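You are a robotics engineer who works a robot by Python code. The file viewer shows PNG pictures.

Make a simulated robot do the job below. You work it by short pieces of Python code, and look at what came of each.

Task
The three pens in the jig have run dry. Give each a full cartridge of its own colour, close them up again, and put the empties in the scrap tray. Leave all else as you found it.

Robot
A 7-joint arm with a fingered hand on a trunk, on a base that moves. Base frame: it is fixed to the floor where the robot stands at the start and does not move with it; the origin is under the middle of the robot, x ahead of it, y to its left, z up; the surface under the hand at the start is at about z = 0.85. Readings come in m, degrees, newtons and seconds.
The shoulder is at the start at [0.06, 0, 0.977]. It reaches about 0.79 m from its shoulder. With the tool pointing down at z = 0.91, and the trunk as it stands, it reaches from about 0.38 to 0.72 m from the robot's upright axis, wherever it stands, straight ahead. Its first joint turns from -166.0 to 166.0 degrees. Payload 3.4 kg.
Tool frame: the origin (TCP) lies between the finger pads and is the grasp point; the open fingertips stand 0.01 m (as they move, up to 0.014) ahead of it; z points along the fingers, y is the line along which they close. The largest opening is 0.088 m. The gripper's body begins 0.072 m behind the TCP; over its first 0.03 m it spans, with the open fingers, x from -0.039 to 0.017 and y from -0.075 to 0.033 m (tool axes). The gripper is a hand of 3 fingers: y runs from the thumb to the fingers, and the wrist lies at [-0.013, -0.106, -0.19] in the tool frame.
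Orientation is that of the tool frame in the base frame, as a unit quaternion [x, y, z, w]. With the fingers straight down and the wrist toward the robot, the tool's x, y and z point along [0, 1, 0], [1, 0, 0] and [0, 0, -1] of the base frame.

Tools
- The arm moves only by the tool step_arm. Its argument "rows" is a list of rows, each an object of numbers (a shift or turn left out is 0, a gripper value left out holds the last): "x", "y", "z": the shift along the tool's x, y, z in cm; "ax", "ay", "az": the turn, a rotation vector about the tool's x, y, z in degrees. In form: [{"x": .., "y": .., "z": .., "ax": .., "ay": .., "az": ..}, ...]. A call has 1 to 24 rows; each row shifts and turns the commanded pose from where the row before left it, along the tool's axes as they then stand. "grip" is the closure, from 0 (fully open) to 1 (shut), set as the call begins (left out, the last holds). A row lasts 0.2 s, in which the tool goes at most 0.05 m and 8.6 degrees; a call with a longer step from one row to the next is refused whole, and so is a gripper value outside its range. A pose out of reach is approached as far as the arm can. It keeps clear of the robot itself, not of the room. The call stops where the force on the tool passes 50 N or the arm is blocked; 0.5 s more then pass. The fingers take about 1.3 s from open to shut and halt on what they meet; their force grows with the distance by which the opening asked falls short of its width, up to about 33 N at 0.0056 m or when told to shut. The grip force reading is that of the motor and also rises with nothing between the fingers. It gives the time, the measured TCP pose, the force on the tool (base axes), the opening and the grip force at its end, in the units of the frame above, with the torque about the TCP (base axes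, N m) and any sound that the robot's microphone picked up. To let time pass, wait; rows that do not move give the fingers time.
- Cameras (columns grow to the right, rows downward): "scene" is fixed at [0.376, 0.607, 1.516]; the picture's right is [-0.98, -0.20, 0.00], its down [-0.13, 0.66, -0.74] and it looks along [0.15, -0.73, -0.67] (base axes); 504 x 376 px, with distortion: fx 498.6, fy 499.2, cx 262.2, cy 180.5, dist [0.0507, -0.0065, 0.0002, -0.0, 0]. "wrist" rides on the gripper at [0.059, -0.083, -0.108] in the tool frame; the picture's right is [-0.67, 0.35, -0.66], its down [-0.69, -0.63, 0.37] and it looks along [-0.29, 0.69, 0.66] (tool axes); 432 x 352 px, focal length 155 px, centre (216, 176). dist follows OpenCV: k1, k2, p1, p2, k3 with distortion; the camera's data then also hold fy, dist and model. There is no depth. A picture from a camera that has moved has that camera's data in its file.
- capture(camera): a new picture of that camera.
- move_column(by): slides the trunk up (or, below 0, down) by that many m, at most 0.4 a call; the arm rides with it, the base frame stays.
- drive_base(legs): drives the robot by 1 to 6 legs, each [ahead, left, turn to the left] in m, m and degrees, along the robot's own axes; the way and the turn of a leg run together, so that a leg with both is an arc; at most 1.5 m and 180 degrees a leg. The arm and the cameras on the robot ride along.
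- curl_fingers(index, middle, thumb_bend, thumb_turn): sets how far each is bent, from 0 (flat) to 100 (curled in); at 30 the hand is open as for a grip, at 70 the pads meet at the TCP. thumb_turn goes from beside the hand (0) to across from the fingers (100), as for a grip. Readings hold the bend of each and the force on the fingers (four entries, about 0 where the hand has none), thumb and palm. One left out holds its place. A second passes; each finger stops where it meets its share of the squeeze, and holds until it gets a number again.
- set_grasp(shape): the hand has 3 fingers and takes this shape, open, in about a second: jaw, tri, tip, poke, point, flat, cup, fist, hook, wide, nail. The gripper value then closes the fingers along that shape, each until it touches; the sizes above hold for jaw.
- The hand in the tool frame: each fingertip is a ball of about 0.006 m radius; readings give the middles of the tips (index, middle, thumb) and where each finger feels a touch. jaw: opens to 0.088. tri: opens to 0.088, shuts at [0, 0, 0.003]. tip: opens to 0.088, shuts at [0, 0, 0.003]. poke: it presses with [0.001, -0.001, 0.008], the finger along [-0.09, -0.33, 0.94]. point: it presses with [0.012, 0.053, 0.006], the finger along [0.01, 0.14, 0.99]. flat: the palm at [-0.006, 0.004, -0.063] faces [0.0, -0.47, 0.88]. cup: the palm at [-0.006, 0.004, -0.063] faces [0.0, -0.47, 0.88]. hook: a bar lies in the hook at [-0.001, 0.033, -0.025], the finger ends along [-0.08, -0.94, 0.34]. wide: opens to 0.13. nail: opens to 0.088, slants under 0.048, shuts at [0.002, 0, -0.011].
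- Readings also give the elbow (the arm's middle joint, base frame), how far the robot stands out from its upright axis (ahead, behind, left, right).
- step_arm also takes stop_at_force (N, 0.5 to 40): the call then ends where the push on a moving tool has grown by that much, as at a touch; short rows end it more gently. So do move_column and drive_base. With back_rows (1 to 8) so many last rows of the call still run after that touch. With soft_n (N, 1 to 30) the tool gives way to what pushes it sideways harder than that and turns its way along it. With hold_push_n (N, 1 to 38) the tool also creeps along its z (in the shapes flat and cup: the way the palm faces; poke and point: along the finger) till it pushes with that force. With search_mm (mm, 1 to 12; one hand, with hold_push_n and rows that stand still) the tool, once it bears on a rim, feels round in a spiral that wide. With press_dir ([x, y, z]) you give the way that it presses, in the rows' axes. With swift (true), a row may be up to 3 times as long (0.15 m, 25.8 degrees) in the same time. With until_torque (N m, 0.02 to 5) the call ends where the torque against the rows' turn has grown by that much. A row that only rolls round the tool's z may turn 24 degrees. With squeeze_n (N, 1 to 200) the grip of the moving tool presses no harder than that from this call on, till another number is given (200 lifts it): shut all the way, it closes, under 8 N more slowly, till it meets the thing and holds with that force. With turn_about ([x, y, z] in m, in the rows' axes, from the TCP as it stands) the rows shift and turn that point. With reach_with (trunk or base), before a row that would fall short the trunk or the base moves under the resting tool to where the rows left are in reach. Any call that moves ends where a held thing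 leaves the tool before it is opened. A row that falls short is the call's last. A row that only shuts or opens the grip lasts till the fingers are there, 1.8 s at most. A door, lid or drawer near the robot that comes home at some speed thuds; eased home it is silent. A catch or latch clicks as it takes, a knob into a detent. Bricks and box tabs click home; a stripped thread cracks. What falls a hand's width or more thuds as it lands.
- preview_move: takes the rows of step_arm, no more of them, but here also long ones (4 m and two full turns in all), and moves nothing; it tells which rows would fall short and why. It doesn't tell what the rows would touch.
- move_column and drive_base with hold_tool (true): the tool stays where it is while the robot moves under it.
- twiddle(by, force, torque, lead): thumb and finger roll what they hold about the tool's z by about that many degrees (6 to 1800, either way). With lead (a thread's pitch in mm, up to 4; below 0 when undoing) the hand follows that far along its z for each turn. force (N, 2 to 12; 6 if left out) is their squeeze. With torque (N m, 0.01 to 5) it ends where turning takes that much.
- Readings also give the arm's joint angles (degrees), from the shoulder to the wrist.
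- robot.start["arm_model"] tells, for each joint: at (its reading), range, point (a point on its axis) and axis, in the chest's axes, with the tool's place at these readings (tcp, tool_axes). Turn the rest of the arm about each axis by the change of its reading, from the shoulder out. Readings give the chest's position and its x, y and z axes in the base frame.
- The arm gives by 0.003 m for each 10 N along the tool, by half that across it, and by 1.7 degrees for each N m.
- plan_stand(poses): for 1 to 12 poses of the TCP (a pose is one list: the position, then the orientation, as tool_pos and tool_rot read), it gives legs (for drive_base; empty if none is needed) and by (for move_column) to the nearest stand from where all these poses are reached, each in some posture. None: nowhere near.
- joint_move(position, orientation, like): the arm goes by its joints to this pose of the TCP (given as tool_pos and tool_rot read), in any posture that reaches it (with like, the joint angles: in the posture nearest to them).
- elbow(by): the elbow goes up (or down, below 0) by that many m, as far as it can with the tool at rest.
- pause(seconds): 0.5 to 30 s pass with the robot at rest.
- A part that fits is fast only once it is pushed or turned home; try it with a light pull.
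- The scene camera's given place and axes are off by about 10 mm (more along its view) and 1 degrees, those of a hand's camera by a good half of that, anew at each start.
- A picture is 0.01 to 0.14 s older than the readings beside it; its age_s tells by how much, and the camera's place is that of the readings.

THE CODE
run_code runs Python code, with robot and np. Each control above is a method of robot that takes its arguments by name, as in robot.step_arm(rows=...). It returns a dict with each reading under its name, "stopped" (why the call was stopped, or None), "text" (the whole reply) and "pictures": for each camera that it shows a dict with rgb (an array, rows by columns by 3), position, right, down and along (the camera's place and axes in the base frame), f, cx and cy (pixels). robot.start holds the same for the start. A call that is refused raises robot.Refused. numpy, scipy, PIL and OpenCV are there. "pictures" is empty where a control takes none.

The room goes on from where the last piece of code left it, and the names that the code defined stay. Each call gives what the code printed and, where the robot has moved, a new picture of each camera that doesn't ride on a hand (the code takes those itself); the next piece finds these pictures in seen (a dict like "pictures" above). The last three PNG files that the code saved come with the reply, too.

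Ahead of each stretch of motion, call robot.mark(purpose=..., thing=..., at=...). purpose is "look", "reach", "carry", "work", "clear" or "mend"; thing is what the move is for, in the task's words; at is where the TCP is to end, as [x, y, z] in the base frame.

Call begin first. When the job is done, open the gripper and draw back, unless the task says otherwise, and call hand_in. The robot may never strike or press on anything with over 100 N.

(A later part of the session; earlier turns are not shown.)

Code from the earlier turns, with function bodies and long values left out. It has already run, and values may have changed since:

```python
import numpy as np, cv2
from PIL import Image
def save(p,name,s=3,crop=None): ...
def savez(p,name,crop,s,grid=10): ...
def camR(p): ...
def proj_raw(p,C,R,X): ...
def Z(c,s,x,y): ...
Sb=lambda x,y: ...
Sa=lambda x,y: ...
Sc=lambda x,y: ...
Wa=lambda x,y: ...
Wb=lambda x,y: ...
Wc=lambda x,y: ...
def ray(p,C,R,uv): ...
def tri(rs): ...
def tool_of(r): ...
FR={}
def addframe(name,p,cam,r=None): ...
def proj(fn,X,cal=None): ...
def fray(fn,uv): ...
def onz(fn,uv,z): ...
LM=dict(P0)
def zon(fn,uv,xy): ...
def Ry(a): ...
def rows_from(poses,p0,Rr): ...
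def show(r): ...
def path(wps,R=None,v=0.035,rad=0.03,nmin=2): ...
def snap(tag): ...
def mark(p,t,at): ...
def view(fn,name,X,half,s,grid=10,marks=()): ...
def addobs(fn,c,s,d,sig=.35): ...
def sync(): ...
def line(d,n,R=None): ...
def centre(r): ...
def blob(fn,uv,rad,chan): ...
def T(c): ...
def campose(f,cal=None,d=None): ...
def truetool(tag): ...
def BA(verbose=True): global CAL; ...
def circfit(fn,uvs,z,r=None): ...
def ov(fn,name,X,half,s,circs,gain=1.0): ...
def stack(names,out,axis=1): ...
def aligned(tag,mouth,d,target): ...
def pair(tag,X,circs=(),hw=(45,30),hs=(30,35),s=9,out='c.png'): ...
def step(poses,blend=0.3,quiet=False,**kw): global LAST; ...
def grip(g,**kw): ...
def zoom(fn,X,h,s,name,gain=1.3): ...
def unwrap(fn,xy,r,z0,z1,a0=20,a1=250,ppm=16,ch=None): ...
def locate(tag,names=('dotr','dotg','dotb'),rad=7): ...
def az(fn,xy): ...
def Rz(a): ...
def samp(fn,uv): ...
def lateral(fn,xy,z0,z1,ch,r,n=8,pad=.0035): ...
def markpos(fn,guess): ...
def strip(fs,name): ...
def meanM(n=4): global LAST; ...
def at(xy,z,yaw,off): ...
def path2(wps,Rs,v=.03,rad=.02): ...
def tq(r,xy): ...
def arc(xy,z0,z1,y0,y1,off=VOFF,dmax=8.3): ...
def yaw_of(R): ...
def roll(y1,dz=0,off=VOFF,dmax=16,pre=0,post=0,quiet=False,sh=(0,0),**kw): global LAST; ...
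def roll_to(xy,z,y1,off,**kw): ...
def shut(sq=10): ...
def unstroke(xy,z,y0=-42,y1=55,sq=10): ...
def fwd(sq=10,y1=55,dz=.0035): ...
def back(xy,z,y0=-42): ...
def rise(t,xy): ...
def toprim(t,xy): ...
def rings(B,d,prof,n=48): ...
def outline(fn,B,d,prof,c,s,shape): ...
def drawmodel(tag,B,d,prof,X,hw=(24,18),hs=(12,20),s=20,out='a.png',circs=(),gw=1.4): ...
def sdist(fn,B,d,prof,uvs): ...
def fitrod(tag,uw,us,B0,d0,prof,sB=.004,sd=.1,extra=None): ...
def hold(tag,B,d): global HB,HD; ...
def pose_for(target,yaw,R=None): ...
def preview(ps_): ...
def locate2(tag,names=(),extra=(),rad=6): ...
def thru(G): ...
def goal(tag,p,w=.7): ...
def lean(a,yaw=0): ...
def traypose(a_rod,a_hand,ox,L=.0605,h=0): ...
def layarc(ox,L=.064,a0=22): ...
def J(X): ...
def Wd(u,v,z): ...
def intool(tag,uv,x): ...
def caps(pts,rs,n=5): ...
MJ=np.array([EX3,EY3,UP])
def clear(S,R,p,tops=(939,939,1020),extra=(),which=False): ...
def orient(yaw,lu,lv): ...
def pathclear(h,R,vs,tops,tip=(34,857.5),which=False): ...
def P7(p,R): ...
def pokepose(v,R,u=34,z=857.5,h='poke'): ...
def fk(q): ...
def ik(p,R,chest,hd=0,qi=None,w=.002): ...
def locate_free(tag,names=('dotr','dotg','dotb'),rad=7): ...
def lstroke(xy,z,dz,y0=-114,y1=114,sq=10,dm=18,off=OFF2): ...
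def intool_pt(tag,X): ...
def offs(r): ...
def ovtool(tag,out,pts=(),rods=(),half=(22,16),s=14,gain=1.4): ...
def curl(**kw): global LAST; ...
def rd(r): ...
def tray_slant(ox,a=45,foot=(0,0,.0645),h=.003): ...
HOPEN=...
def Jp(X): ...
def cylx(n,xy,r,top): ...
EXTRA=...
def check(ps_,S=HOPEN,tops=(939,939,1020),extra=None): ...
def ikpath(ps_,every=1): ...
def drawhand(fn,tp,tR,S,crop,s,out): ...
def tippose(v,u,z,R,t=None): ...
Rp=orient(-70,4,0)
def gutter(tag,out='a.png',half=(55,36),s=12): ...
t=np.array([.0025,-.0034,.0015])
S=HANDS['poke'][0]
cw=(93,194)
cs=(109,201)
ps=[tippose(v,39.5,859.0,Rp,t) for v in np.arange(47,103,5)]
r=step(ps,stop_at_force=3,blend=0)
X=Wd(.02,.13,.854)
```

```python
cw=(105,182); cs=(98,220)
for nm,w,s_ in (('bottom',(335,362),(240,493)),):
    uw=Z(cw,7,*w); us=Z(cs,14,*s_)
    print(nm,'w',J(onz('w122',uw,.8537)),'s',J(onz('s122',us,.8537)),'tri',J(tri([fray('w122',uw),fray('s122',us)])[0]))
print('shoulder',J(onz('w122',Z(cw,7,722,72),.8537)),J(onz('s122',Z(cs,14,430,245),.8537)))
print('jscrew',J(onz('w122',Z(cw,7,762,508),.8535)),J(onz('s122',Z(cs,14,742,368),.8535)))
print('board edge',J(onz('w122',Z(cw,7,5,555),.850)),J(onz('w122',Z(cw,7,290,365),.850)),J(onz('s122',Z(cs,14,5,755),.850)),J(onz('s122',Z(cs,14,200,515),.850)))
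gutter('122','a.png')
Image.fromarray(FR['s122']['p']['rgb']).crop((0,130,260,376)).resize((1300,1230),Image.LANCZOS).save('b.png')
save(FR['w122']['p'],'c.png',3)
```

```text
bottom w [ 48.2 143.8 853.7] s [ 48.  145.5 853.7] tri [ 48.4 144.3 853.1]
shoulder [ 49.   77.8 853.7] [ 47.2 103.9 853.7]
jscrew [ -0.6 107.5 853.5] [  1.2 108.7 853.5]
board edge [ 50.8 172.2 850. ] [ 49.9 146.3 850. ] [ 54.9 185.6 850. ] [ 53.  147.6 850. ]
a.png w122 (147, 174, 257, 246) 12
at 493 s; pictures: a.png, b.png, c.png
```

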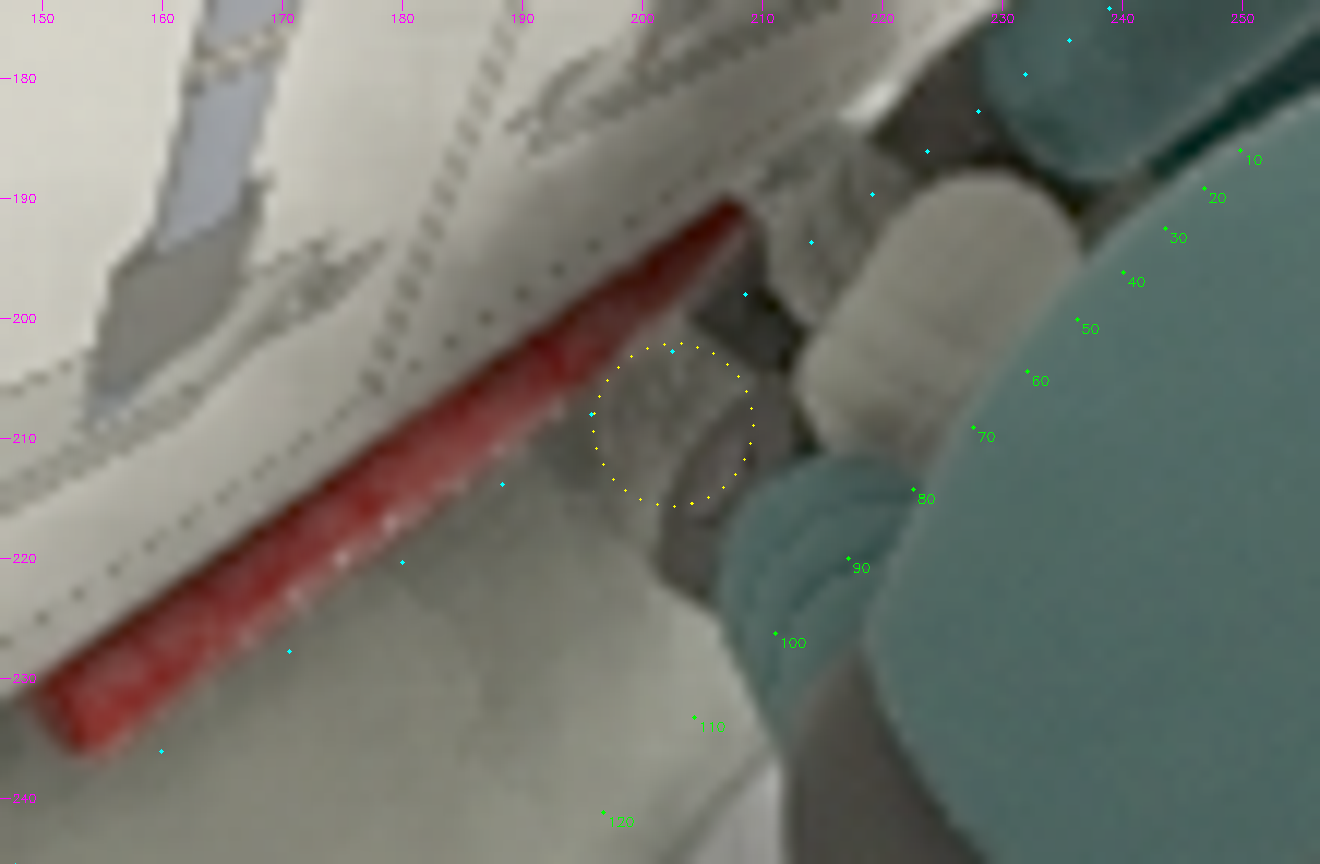

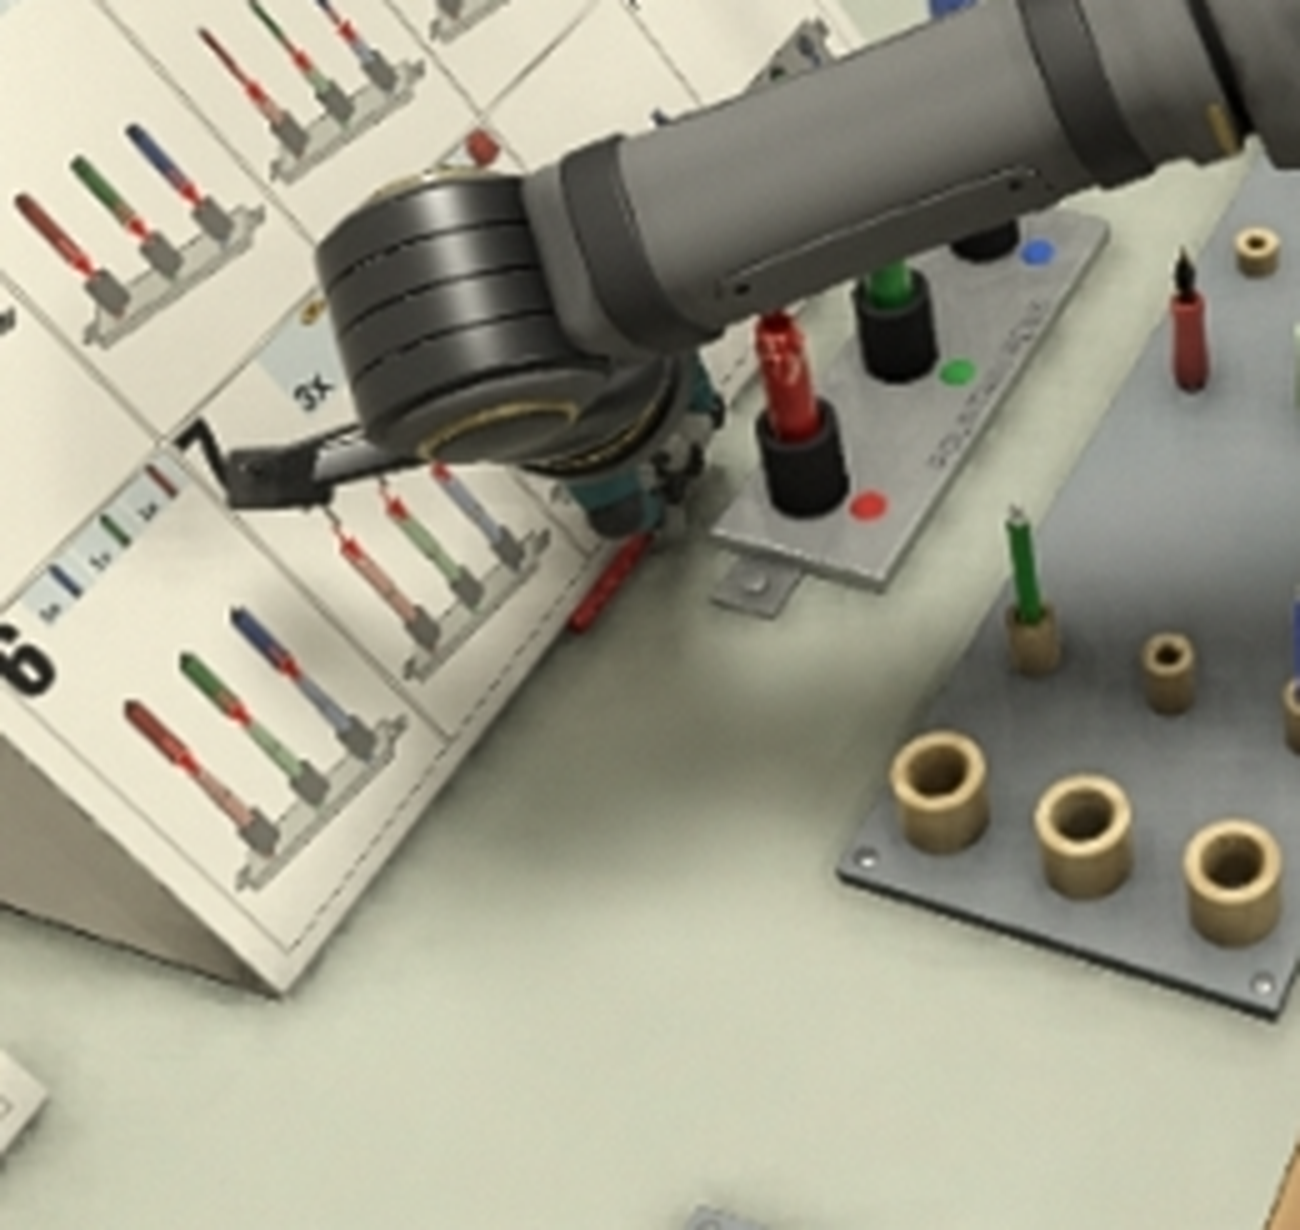

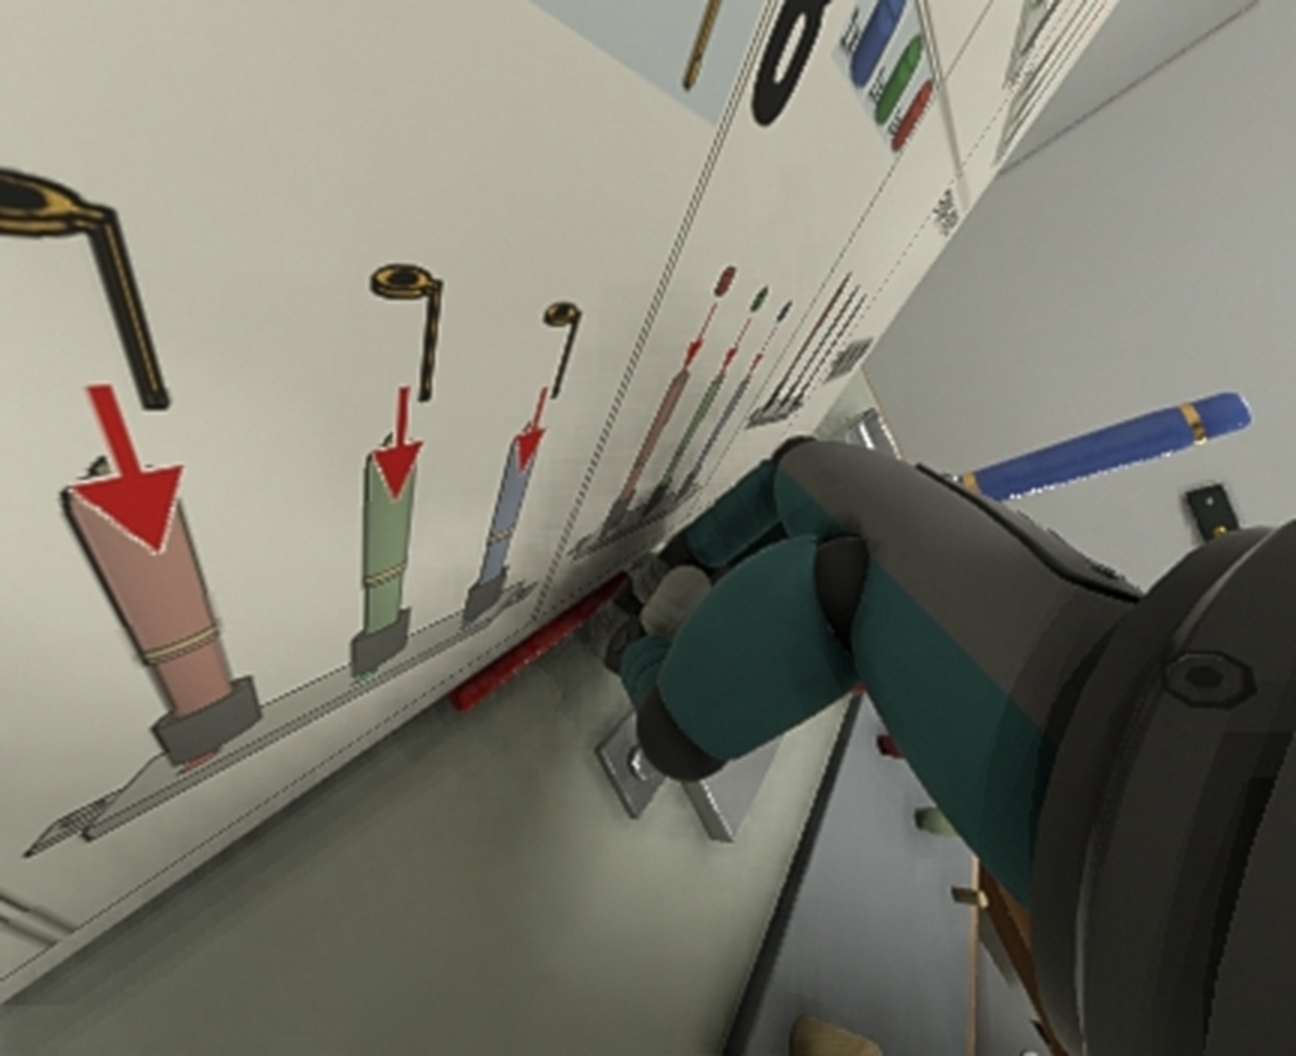

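```python
a=robot.start['pictures']['scene']['rgb']; b=FR['s122']['p']['rgb']
c=(20,240,150,345)
Image.fromarray(np.concatenate([np.array(Image.fromarray(x).crop(c).resize((780,630),Image.LANCZOS)) for x in (a,b)],1)).save('a.png')
def gray(x): return x.astype(np.float32).mean(2)
for box in ((10,200,70,300),(30,290,75,335)):
    A=gray(a)[box[1]:box[3],box[0]:box[2]];B=gray(b)[box[1]:box[3],box[0]:box[2]]
    print(cv2.phaseCorrelate(A,B))
print('corner',J(onz('s122',(280/5-.5,130+995/5-.5),.850)))
print([k for k in FR][-30:])
```

```text
((-4.706579359763623, -0.37987576495251574), 0.6127532656987508)
((-4.239005957528853, 0.026990260690602952), 0.8566539750275789)
corner [ 56.5 291.1 850. ]
['s108', 'w108', 's109', 'w109', 's110', 'w110', 's111', 'w111', 's112', 'w112', 's113', 'w113', 's114', 'w114', 's115', 'w115', 's116', 'w116', 's117', 'w117', 's118', 'w118', 's119', 'w119', 's120', 'w120', 's121', 'w121', 's122', 'w122']
at 493 s; pictures: a.png
```

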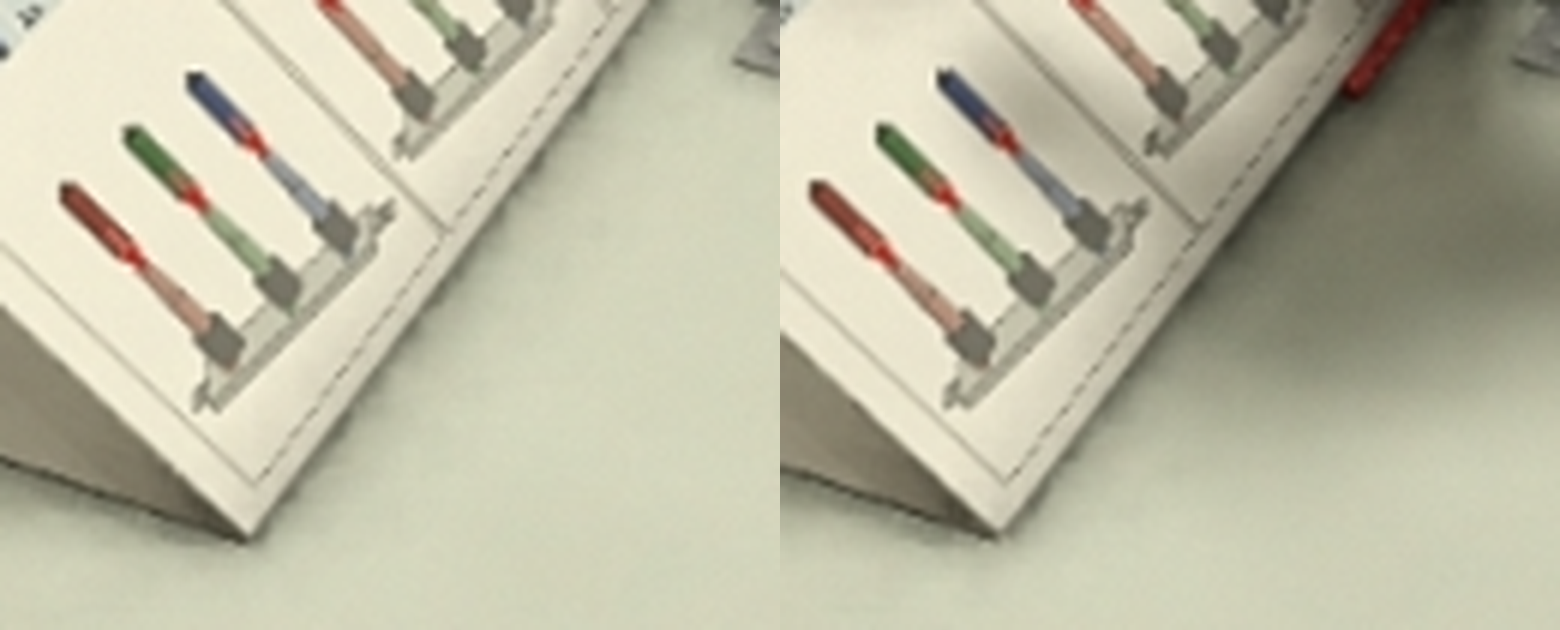

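```python
box=(30,290,75,335)
A=gray(a)[box[1]:box[3],box[0]:box[2]]
box2=(70,25,115,70); A2=gray(a)[box2[1]:box2[3],box2[0]:box2[2]]
for k in [k for k in FR if k[0]=='s'][-24:]:
    g=gray(FR[k]['p']['rgb']); s1=cv2.phaseCorrelate(A.copy(),g[box[1]:box[3],box[0]:box[2]].copy()); s2=cv2.phaseCorrelate(A2.copy(),g[box2[1]:box2[3],box2[0]:box2[2]].copy())
    print(k,np.round(s1[0],1),round(s1[1],2),np.round(s2[0],1),round(s2[1],2))
```

```text
s100_2 [0.5 0.5] 1.0 [0.5 0.5] 0.96
s100_3 [0.5 0.5] 1.0 [0.5 0.5] 0.96
s101 [0.5 0.5] 1.0 [0.5 0.5] 0.97
s102 [0.5 0.5] 1.0 [0.5 0.5] 0.92
s103 [0.5 0.5] 0.99 [0.5 0.5] 0.99
s104 [0.5 0.5] 0.99 [0.5 0.5] 0.99
s105 [0.5 0.5] 0.99 [0.5 0.5] 0.99
s106 [0.5 0.5] 1.0 [0.5 0.5] 0.99
s107 [0.5 0.5] 1.0 [0.5 0.5] 0.99
s108 [0.5 0.5] 1.0 [0.5 0.5] 0.99
s109 [0.5 0.5] 1.0 [0.5 0.5] 1.0
s110 [0.5 0.5] 0.99 [0.5 0.5] 0.99
s111 [0.5 0.5] 1.0 [0.5 0.5] 1.0
s112 [0.5 0.5] 1.0 [0.5 0.5] 0.98
s113 [0.5 0.5] 1.0 [0.5 0.5] 1.0
s114 [0.5 0.5] 1.0 [19.6 22.5] 0.18
s115 [0.5 0.5] 0.99 [0.5 0.5] 0.99
s116 [ 0.6 -0. ] 0.99 [-0.8  0.2] 0.87
s117 [ 0.6 -0.1] 0.99 [-0.8  0.2] 0.88
s118 [ 0.6 -0. ] 0.99 [-0.8  0.2] 0.88
s119 [ 0.6 -0. ] 0.97 [-0.8  0.2] 0.88
s120 [ 0.6 -0. ] 0.96 [-0.9  0.2] 0.89
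s121 [0.4 0.1] 1.01 [-1.1  0.3] 0.9
s122 [-4.2  0. ] 0.86 [-3.4  0.2] 0.84
at 493 s; pictures: none, as the robot has not moved
```

```python
w=[tippose(92,37.5,860,Rp,t)[0],tippose(64,37.5,860,Rp,t)[0],tippose(61,45,858.8,Rp,t)[0]]
ps=path(w,Rp,v=.009,rad=.005)
print(len(ps))
def clear2(S,R,p,tops=(939,939,1020),extra=None,db=7):
    X=S[:,:3]@(MJ@R).T+p; r=S[:,3]; D={}
    D['board']=((41.3+db+.02*(X[:,1]-70)+.557*(X[:,2]-850))-X[:,0])*.874-r
    D['table']=X[:,2]-850-r
    q=np.c_[np.maximum(np.abs(X[:,0]+6)-30,0),np.maximum(np.abs(X[:,1])-96.5,0),np.maximum(X[:,2]-860,0)]; D['jig']=np.linalg.norm(q,axis=1)-r
    q=np.c_[np.maximum(np.abs(X[:,0]-1)-12,0),np.maximum(np.abs(X[:,1])-119,0),np.maximum(X[:,2]-854,0)]; D['tab']=np.linalg.norm(q,axis=1)-r
    cyl=[('sock%d'%i,0,v,13.5,896) for i,v in enumerate((70,0,-70))]+[('pen%d'%i,0,v,9.5 if t_>1010 else 7.7,t_) for i,(v,t_) in enumerate(zip((70,0,-70),tops))]+list(EXTRA if extra is None else extra)
    for n,u,v,rr,t_ in cyl: D[n]=np.hypot(np.maximum(np.hypot(X[:,0]-u,X[:,1]-v)-rr,0),np.maximum(X[:,2]-t_,0))-r
    return {k:(round(float(v.min()),1),np.round(S[v.argmin(),:3]).astype(int).tolist()) for k,v in D.items()}
def check2(ps_,S=HOPEN,tops=(939,939,1020),extra=None,n=4):
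    c=[clear2(S,R,Jp(p),tops,extra) for p,R in ps_]; o=[]
    for k in c[0]:
        i=int(np.argmin([x[k][0] for x in c])); o.append((c[i][k][0],k,c[i][k][1],i))
    print(sorted(o)[:n])
check2(ps,S)
mark('mend','fallen red cartridge',ps[-1][0])
r=step(ps,stop_at_force=3,blend=0); rd(r)
print(J(np.array(r['tool_pos'])+tool_of(r)[1]@np.array(r['fingertips'][0])))
snap('123'); gutter('123','a.png')
```

```text
8
[(-0.4, 'board', [2, 2, 2], 7), (1.9, 'table', [2, 2, 2], 7), (8.5, 'jig', [2, 2, 2], 2), (9.4, 'pen0', [-13, -11, -91], 4)]
t 495.5 pos [0.6982 0.0348 0.8596] cmd [0.6993 0.0353 0.8604] rot [ -2.1   4.3 -69.9] F [0.4, 0.2, 0.0] M [0.02, 0.01, 0.02] gap 0.0001 gf 0.1 ff [0.3, 0.0, 0.0, 0.0, 0.0, 0.0] stopped None {}
t 495.5 bend [71.0, 93.0, 100.0, 100.0] ff [0.3, 0.0, 0.0, 0.0, 0.0, 0.0] F [0.4, 0.2, 0.0] tips [[1.5, -0.4, 1.5], [-7.2, -2.6, -40.3], [5.6, -2.8, -34.5]] touch [] None 
[ 44.1  57.2 858. ]
a.png w123 (147, 173, 257, 245) 12
at 496 s; pictures: scene, a.png
```

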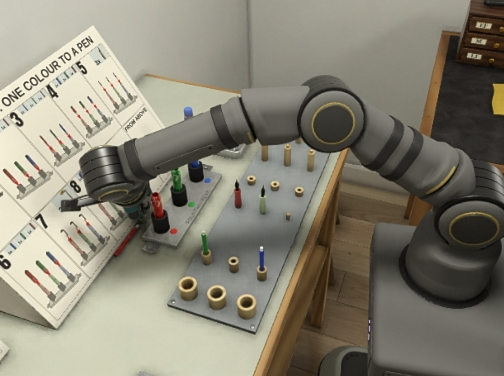

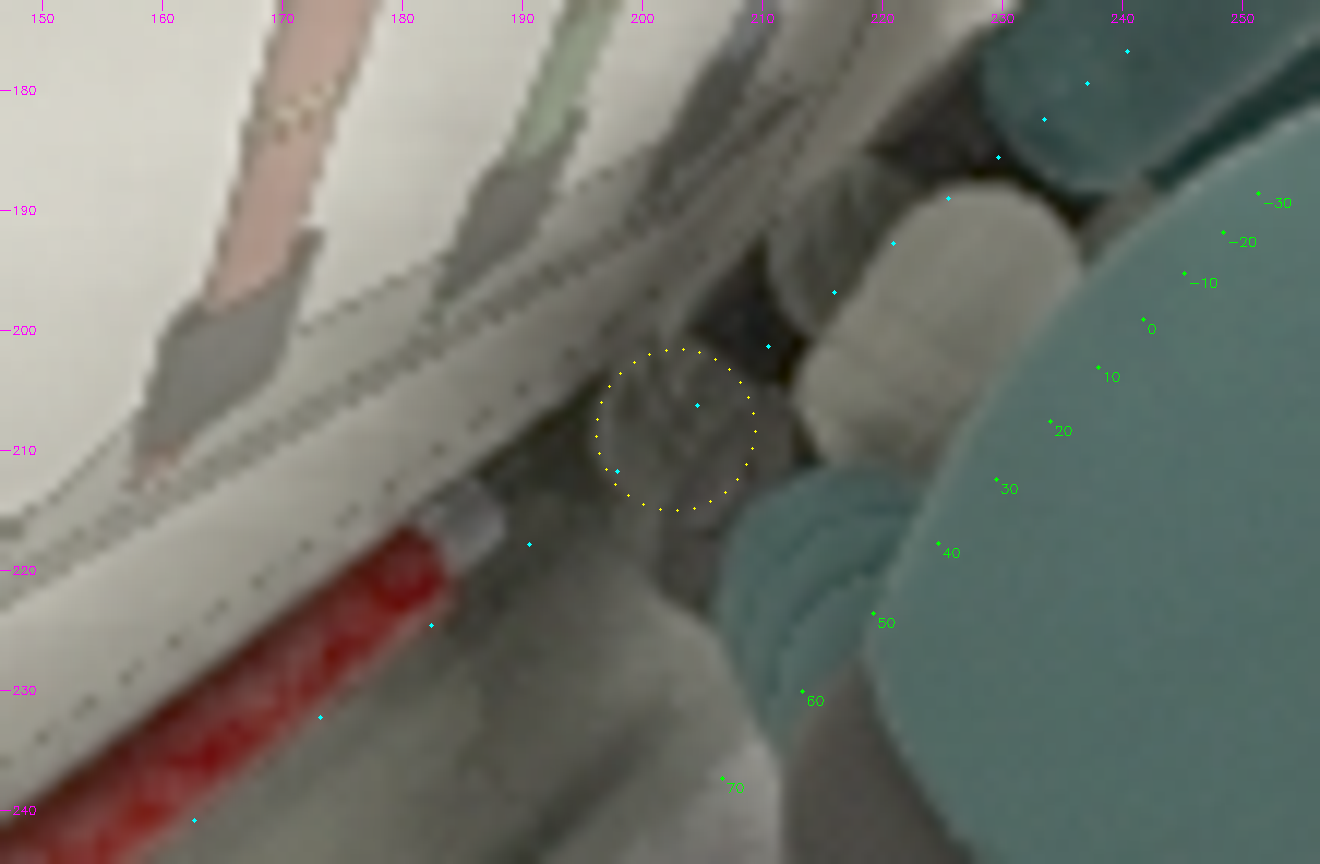

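```python
ps=[tippose(v,45.3+.02*(v-60),858.4,Rp,t) for v in np.arange(65,116,5)]
mark('mend','fallen red cartridge',ps[-1][0])
r=step(ps,stop_at_force=4,blend=0); rd(r)
print(J(np.array(r['tool_pos'])+tool_of(r)[1]@np.array(r['fingertips'][0])))
snap('124'); X=Wd(.03,.15,.854)
view('w124','a.png',X,(80,70),7); view('s124','b.png',X,(36,32),14)
def boardshift(tag):
    g=gray(FR['s'+tag]['p']['rgb']); print('board px',np.round(np.array(cv2.phaseCorrelate(A.copy(),g[box[1]:box[3],box[0]:box[2]].copy())[0])-.5,1),np.round(np.array(cv2.phaseCorrelate(A2.copy(),g[box2[1]:box2[3],box2[0]:box2[2]].copy())[0])-.5,1))
boardshift('124')
```

```text
t 498.4 pos [0.7078 0.0873 0.8585] cmd [0.7095 0.0883 0.86  ] rot [ -2.1   4.3 -69.9] F [-0.9, -0.4, 1.8] M [0.03, -0.02, 0.01] gap 0.0001 gf 0.1 ff [1.1, 0.1, 0.0, 0.1, 0.0, 0.1] stopped None {}
t 498.4 bend [72.0, 93.0, 100.0, 100.0] ff [1.1, 0.1, 0.0, 0.1, 0.0, 0.1] F [-0.9, -0.4, 1.8] tips [[1.5, -1.4, 1.4], [-7.2, -2.6, -40.3], [5.6, -2.8, -34.5]] touch [[4.4, 0.9, 7.3], None, None] None 
[ 44.7 111.5 857. ]
a.png w124 (96, 184, 256, 324) 7
b.png s124 (86, 227, 158, 291) 14
board px [-4.6 -0.4] [-3.9 -0.2]
at 498 s; pictures: scene, a.png, b.png
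```

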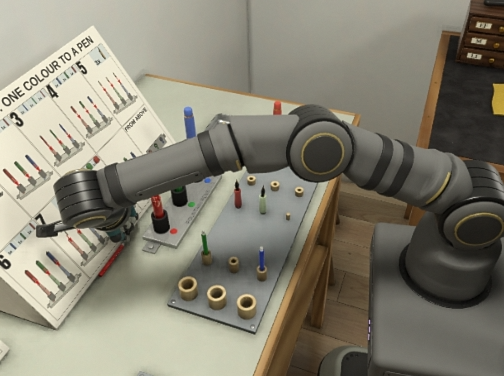

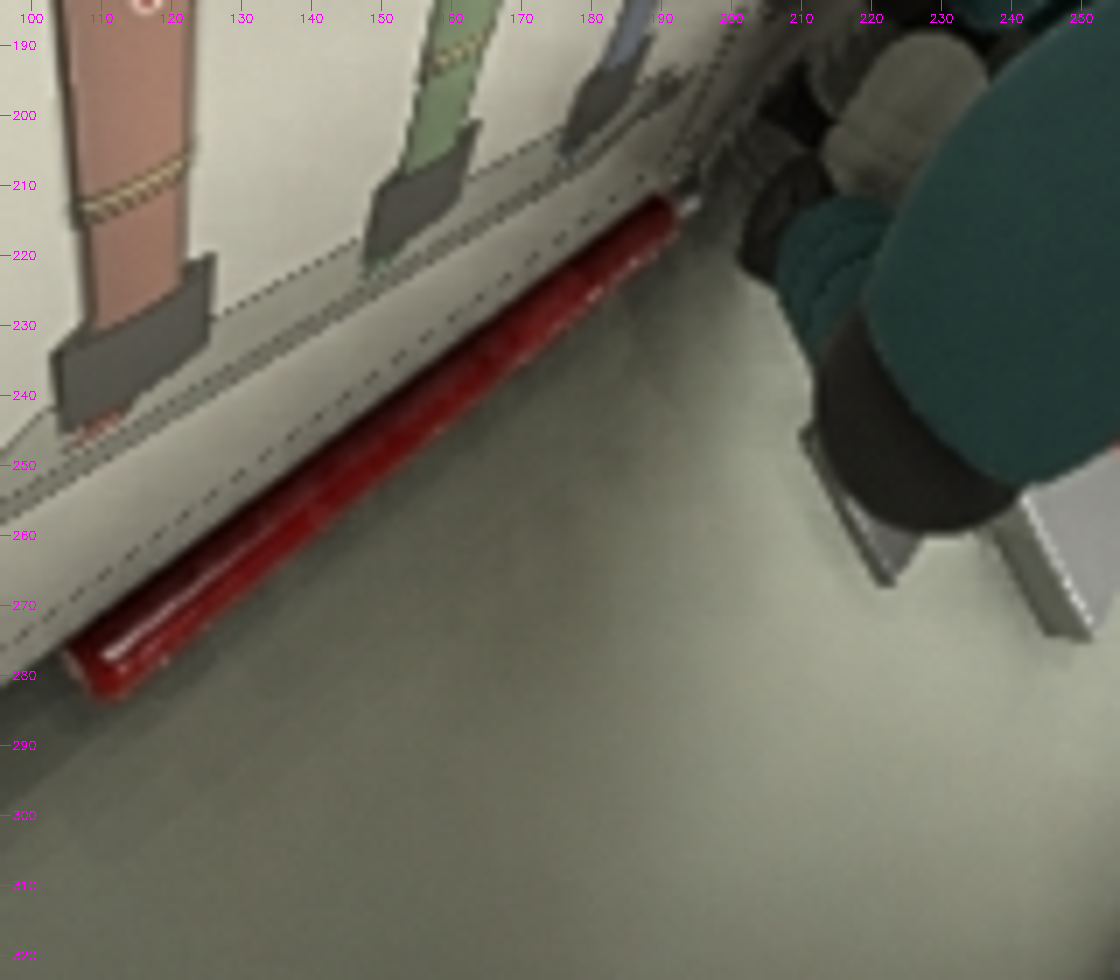

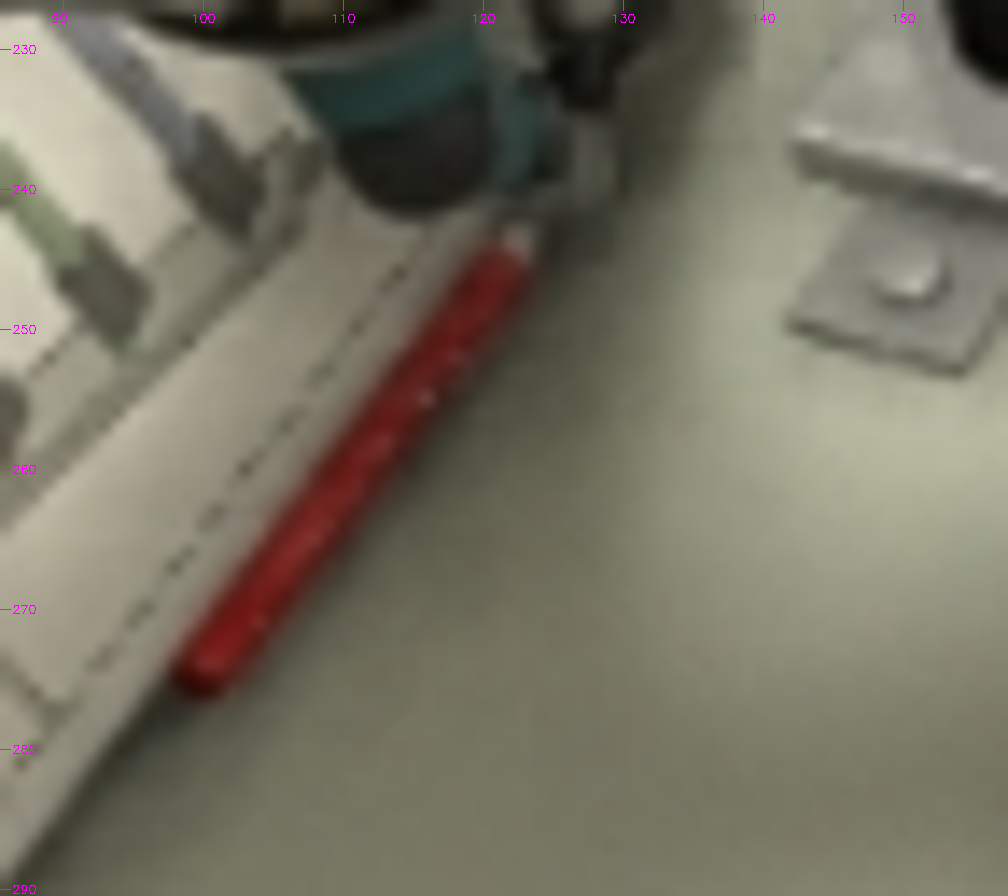

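```python
cw=(96,184); cs=(86,227)
for nm,w,s_ in (('shoulder',(664,212),(505,262)),('bottom',(92,672),(200,675)),('necktip',(697,198),(522,228))):
    uw=Z(cw,7,*w); us=Z(cs,14,*s_)
    print(nm,'w',J(onz('w124',uw,.8537)),'s',J(onz('s124',us,.8537)),'tri',J(tri([fray('w124',uw),fray('s124',us)])[0]))
print('tab',J(onz('w124',Z(cw,7,888,580),.852)),J(onz('s124',Z(cs,14,960,370),.852)))
print('finger in scene',J(onz('s124',Z(cs,14,570,195),.857)))
gutter('124','a.png',half=(28,20),s=22)
print(np.round(S[S[:,2]>-45],1))
```

```text
shoulder w [ 47.9 121.7 853.7] s [ 48.1 123.8 853.7] tri [ 48.2 123.1 854.2]
bottom w [ 47.6 188.6 853.7] s [ 48.1 189.  853.7] tri [ 47.8 188.9 854. ]
necktip w [ 46.6 116.3 853.7] s [ 49.1 118.4 853.7] tri [ 47.5 119.4 856.6]
tab [-11.4 117.3 852. ] [-11.3 119.5 852. ]
finger in scene [ 44.3 114.1 857. ]
a.png w124 (173, 190, 229, 230) 22
[[ -9.5  27.  -44.    9. ]
 [ -9.2  27.5 -32.5   8.5]
 [ -9.   28.  -21.    8. ]
 [ -9.   28.  -21.    8. ]
 [ -8.8  23.  -20.    7.8]
 [ -8.5  18.  -19.    7.5]
 [ -8.2  13.  -18.    7.2]
 [ -8.    8.  -17.    7. ]
 [ -8.    8.  -17.    7. ]
 [ -7.8   5.2 -21.5   6.9]
 [ -7.5   2.5 -26.    6.8]
 [ -7.2  -0.2 -30.5   6.6]
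 [ -7.   -3.  -35.    6.5]
 [  7.  -29.5 -44.5  11. ]
 [  8.  -30.8 -39.8  10. ]
 [  9.  -32.  -35.    9. ]
 [  9.  -32.  -35.    9. ]
 [  9.8 -26.5 -31.    8.6]
 [ 10.5 -21.  -27.    8.2]
 [ 11.2 -15.5 -23.    7.9]
 [ 12.  -10.  -19.    7.5]
 [ 12.  -10.  -19.    7.5]
 [ 11.8  -7.  -22.    7.2]
 [ 11.5  -4.  -25.    7. ]
 [ 11.2  -1.  -28.    6.8]
 [ 11.    2.  -31.    6.5]
 [  6.2  17.  -36.2   8.5]
 [  5.   14.  -26.    8. ]
 [  5.   14.  -26.    8. ]
 [  4.4  12.  -21.8   7.8]
 [  3.8  10.  -17.5   7.5]
 [  3.1   8.  -13.2   7.2]
 [  2.5   6.   -9.    7. ]
 [  2.5   6.   -9.    7. ]
 [  2.3   5.   -6.2   6.8]
 [  2.1   4.   -3.4   6.5]
 [  1.9   2.9  -0.5   6.2]
 [  1.7   1.9   2.3   6. ]]
at 498 s; pictures: a.png
```

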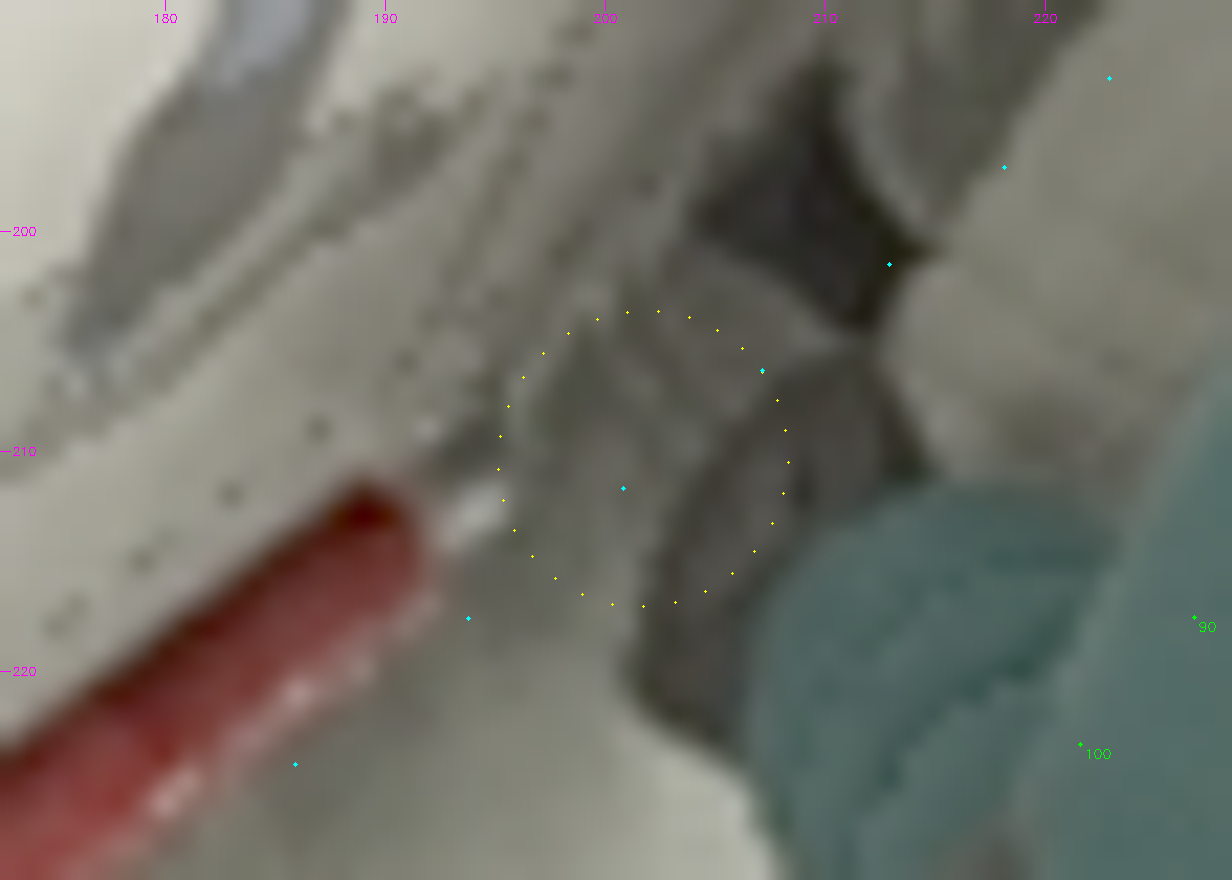

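```python
ps=[tippose(v,u,z,Rp,t) for u,v,z in ((44,113.3,858.6),(39.5,113.8,858.6),(36.3,116.5,858.5),(35.8,119.6,858.4),(37.3,120.3,858.4),(38.9,120.3,858.4),(40.4,120.3,858.4))]
mark('mend','fallen red cartridge',ps[-1][0])
r=step(ps,blend=0); rd(r)
print(J(np.array(r['tool_pos'])+tool_of(r)[1]@np.array(r['fingertips'][0])))
snap('125'); X=Wd(.03,.15,.854)
view('w125','a.png',X,(80,70),7); view('s125','b.png',X,(36,32),14); boardshift('125')
```

```text
t 500.2 pos [0.7038 0.0931 0.8599] cmd [0.7044 0.0946 0.86  ] rot [ -2.1   4.3 -69.9] F [-1.8, 0.3, 2.2] M [-0.01, -0.01, 0.01] gap 0.0001 gf 0.0 ff [3.2, 0.0, 0.1, 0.0, 0.1, 0.0] stopped None {}
t 500.2 bend [71.0, 93.0, 100.0, 100.0] ff [3.2, 0.0, 0.1, 0.0, 0.1, 0.0] F [-1.8, 0.3, 2.2] tips [[2.4, -0.4, 3.8], [-7.2, -2.6, -40.3], [5.6, -2.8, -34.5]] touch [[4.2, 2.9, 8.9], None, None] None 
[ 40.8 115.9 855.9]
a.png w125 (98, 173, 258, 313) 7
b.png s125 (86, 227, 158, 291) 14
board px [-4.6 -0.3] [-3.9 -0.2]
at 500 s; pictures: scene, a.png, b.png
```

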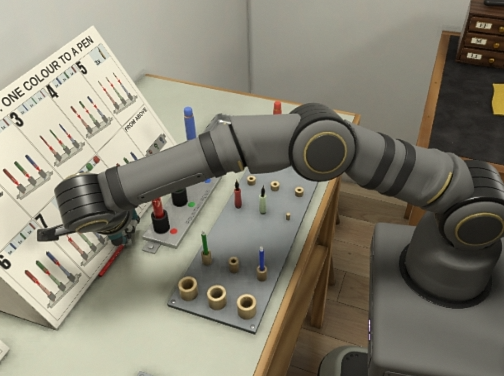

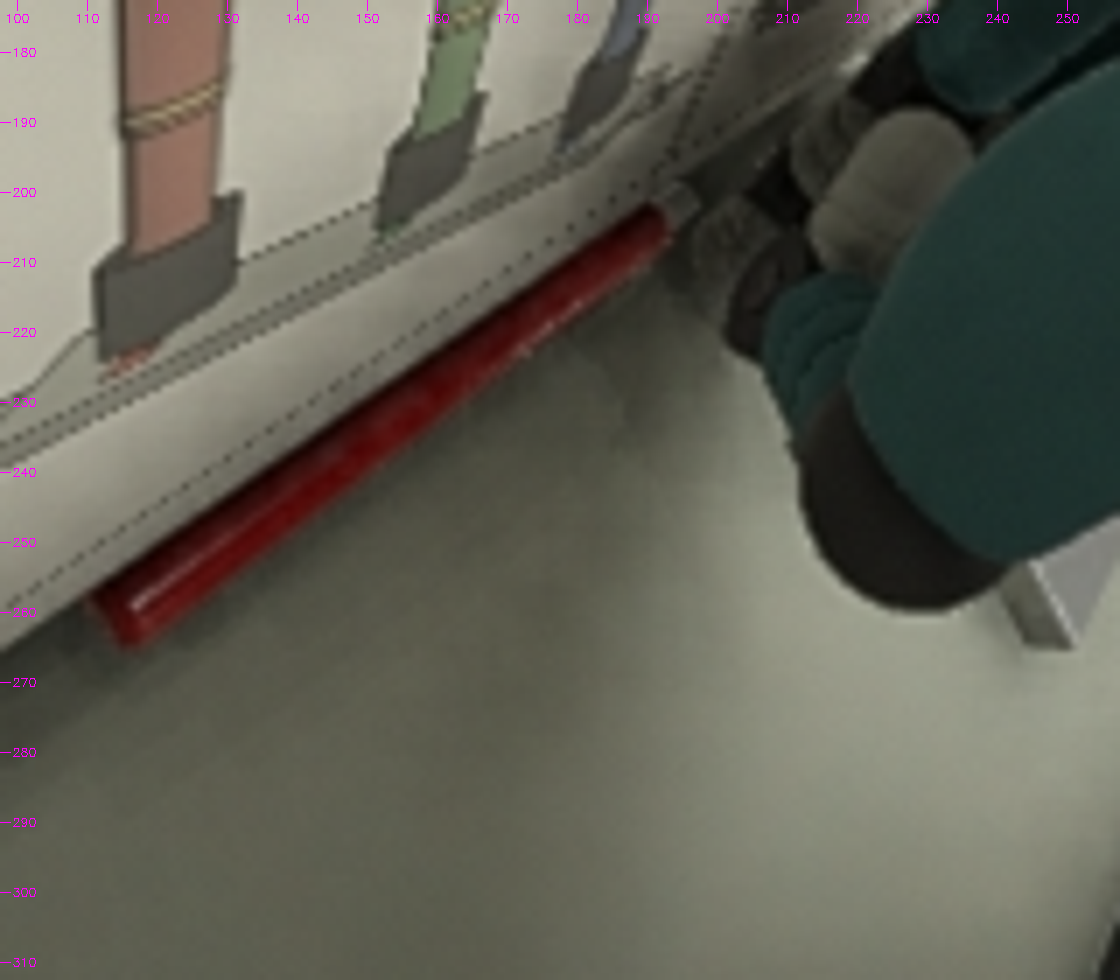

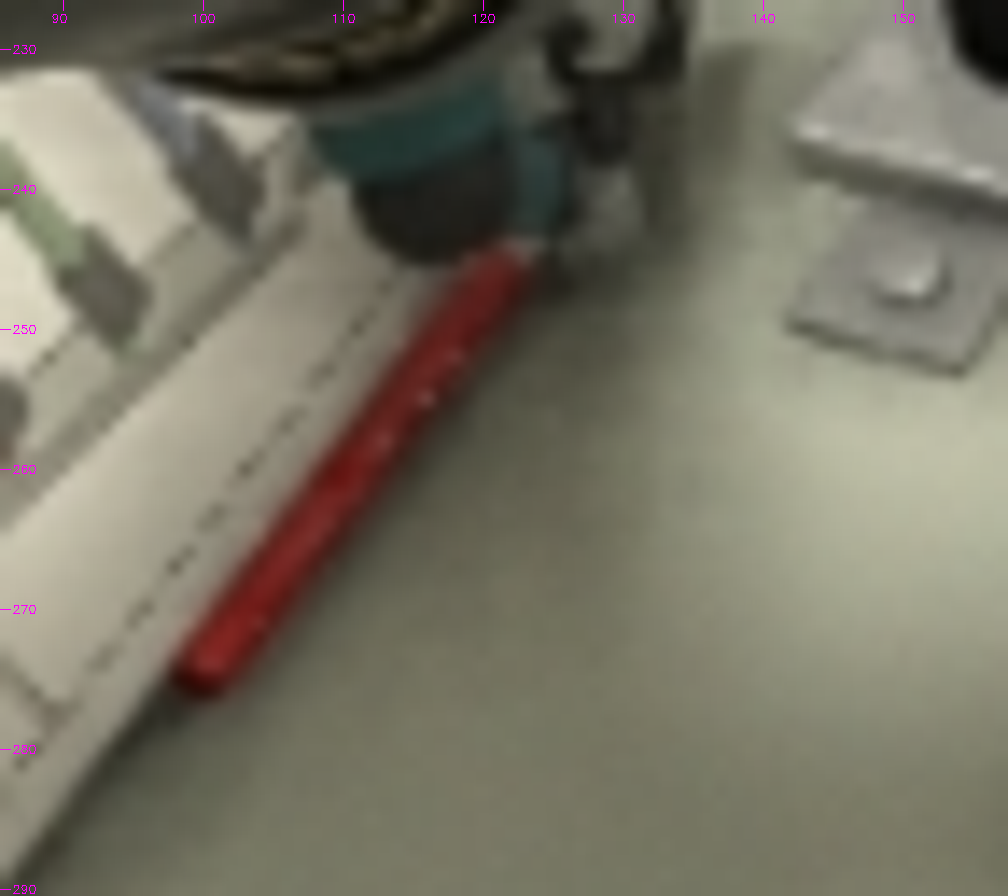

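```python
ps=[tippose(v,u,z,Rp,t) for u,v,z in ((41.4,120.6,858.9),(42.4,120.6,859.0))]
mark('mend','fallen red cartridge',ps[-1][0])
r=step(ps,blend=0); rd(r)
print(J(np.array(r['tool_pos'])+tool_of(r)[1]@np.array(r['fingertips'][0])))
snap('126'); X=Wd(.03,.15,.854)
view('w126','a.png',X,(80,70),7); gutter('126','b.png',half=(28,20),s=22); boardshift('126')
```

```text
t 501.0 pos [0.7054 0.0939 0.8596] cmd [0.7064 0.0945 0.8606] rot [ -2.1   4.3 -69.9] F [-0.4, -0.6, 0.5] M [0.0, 0.04, -0.01] gap 0.0001 gf 0.0 ff [1.4, 0.1, 0.0, 0.1, 0.0, 0.1] stopped None {}
t 501.0 bend [71.0, 93.0, 100.0, 100.0] ff [1.4, 0.1, 0.0, 0.1, 0.0, 0.1] F [-0.4, -0.6, 0.5] tips [[2.4, -0.4, 3.8], [-7.2, -2.6, -40.3], [5.6, -2.8, -34.5]] touch [[4.3, 3.3, 7.9], None, None] None 
[ 42.2 117.  855.6]
a.png w126 (100, 175, 260, 315) 7
b.png w126 (175, 190, 231, 230) 22
board px [-4.6 -0.4] [-3.9 -0.2]
at 501 s; pictures: scene, a.png, b.png
```

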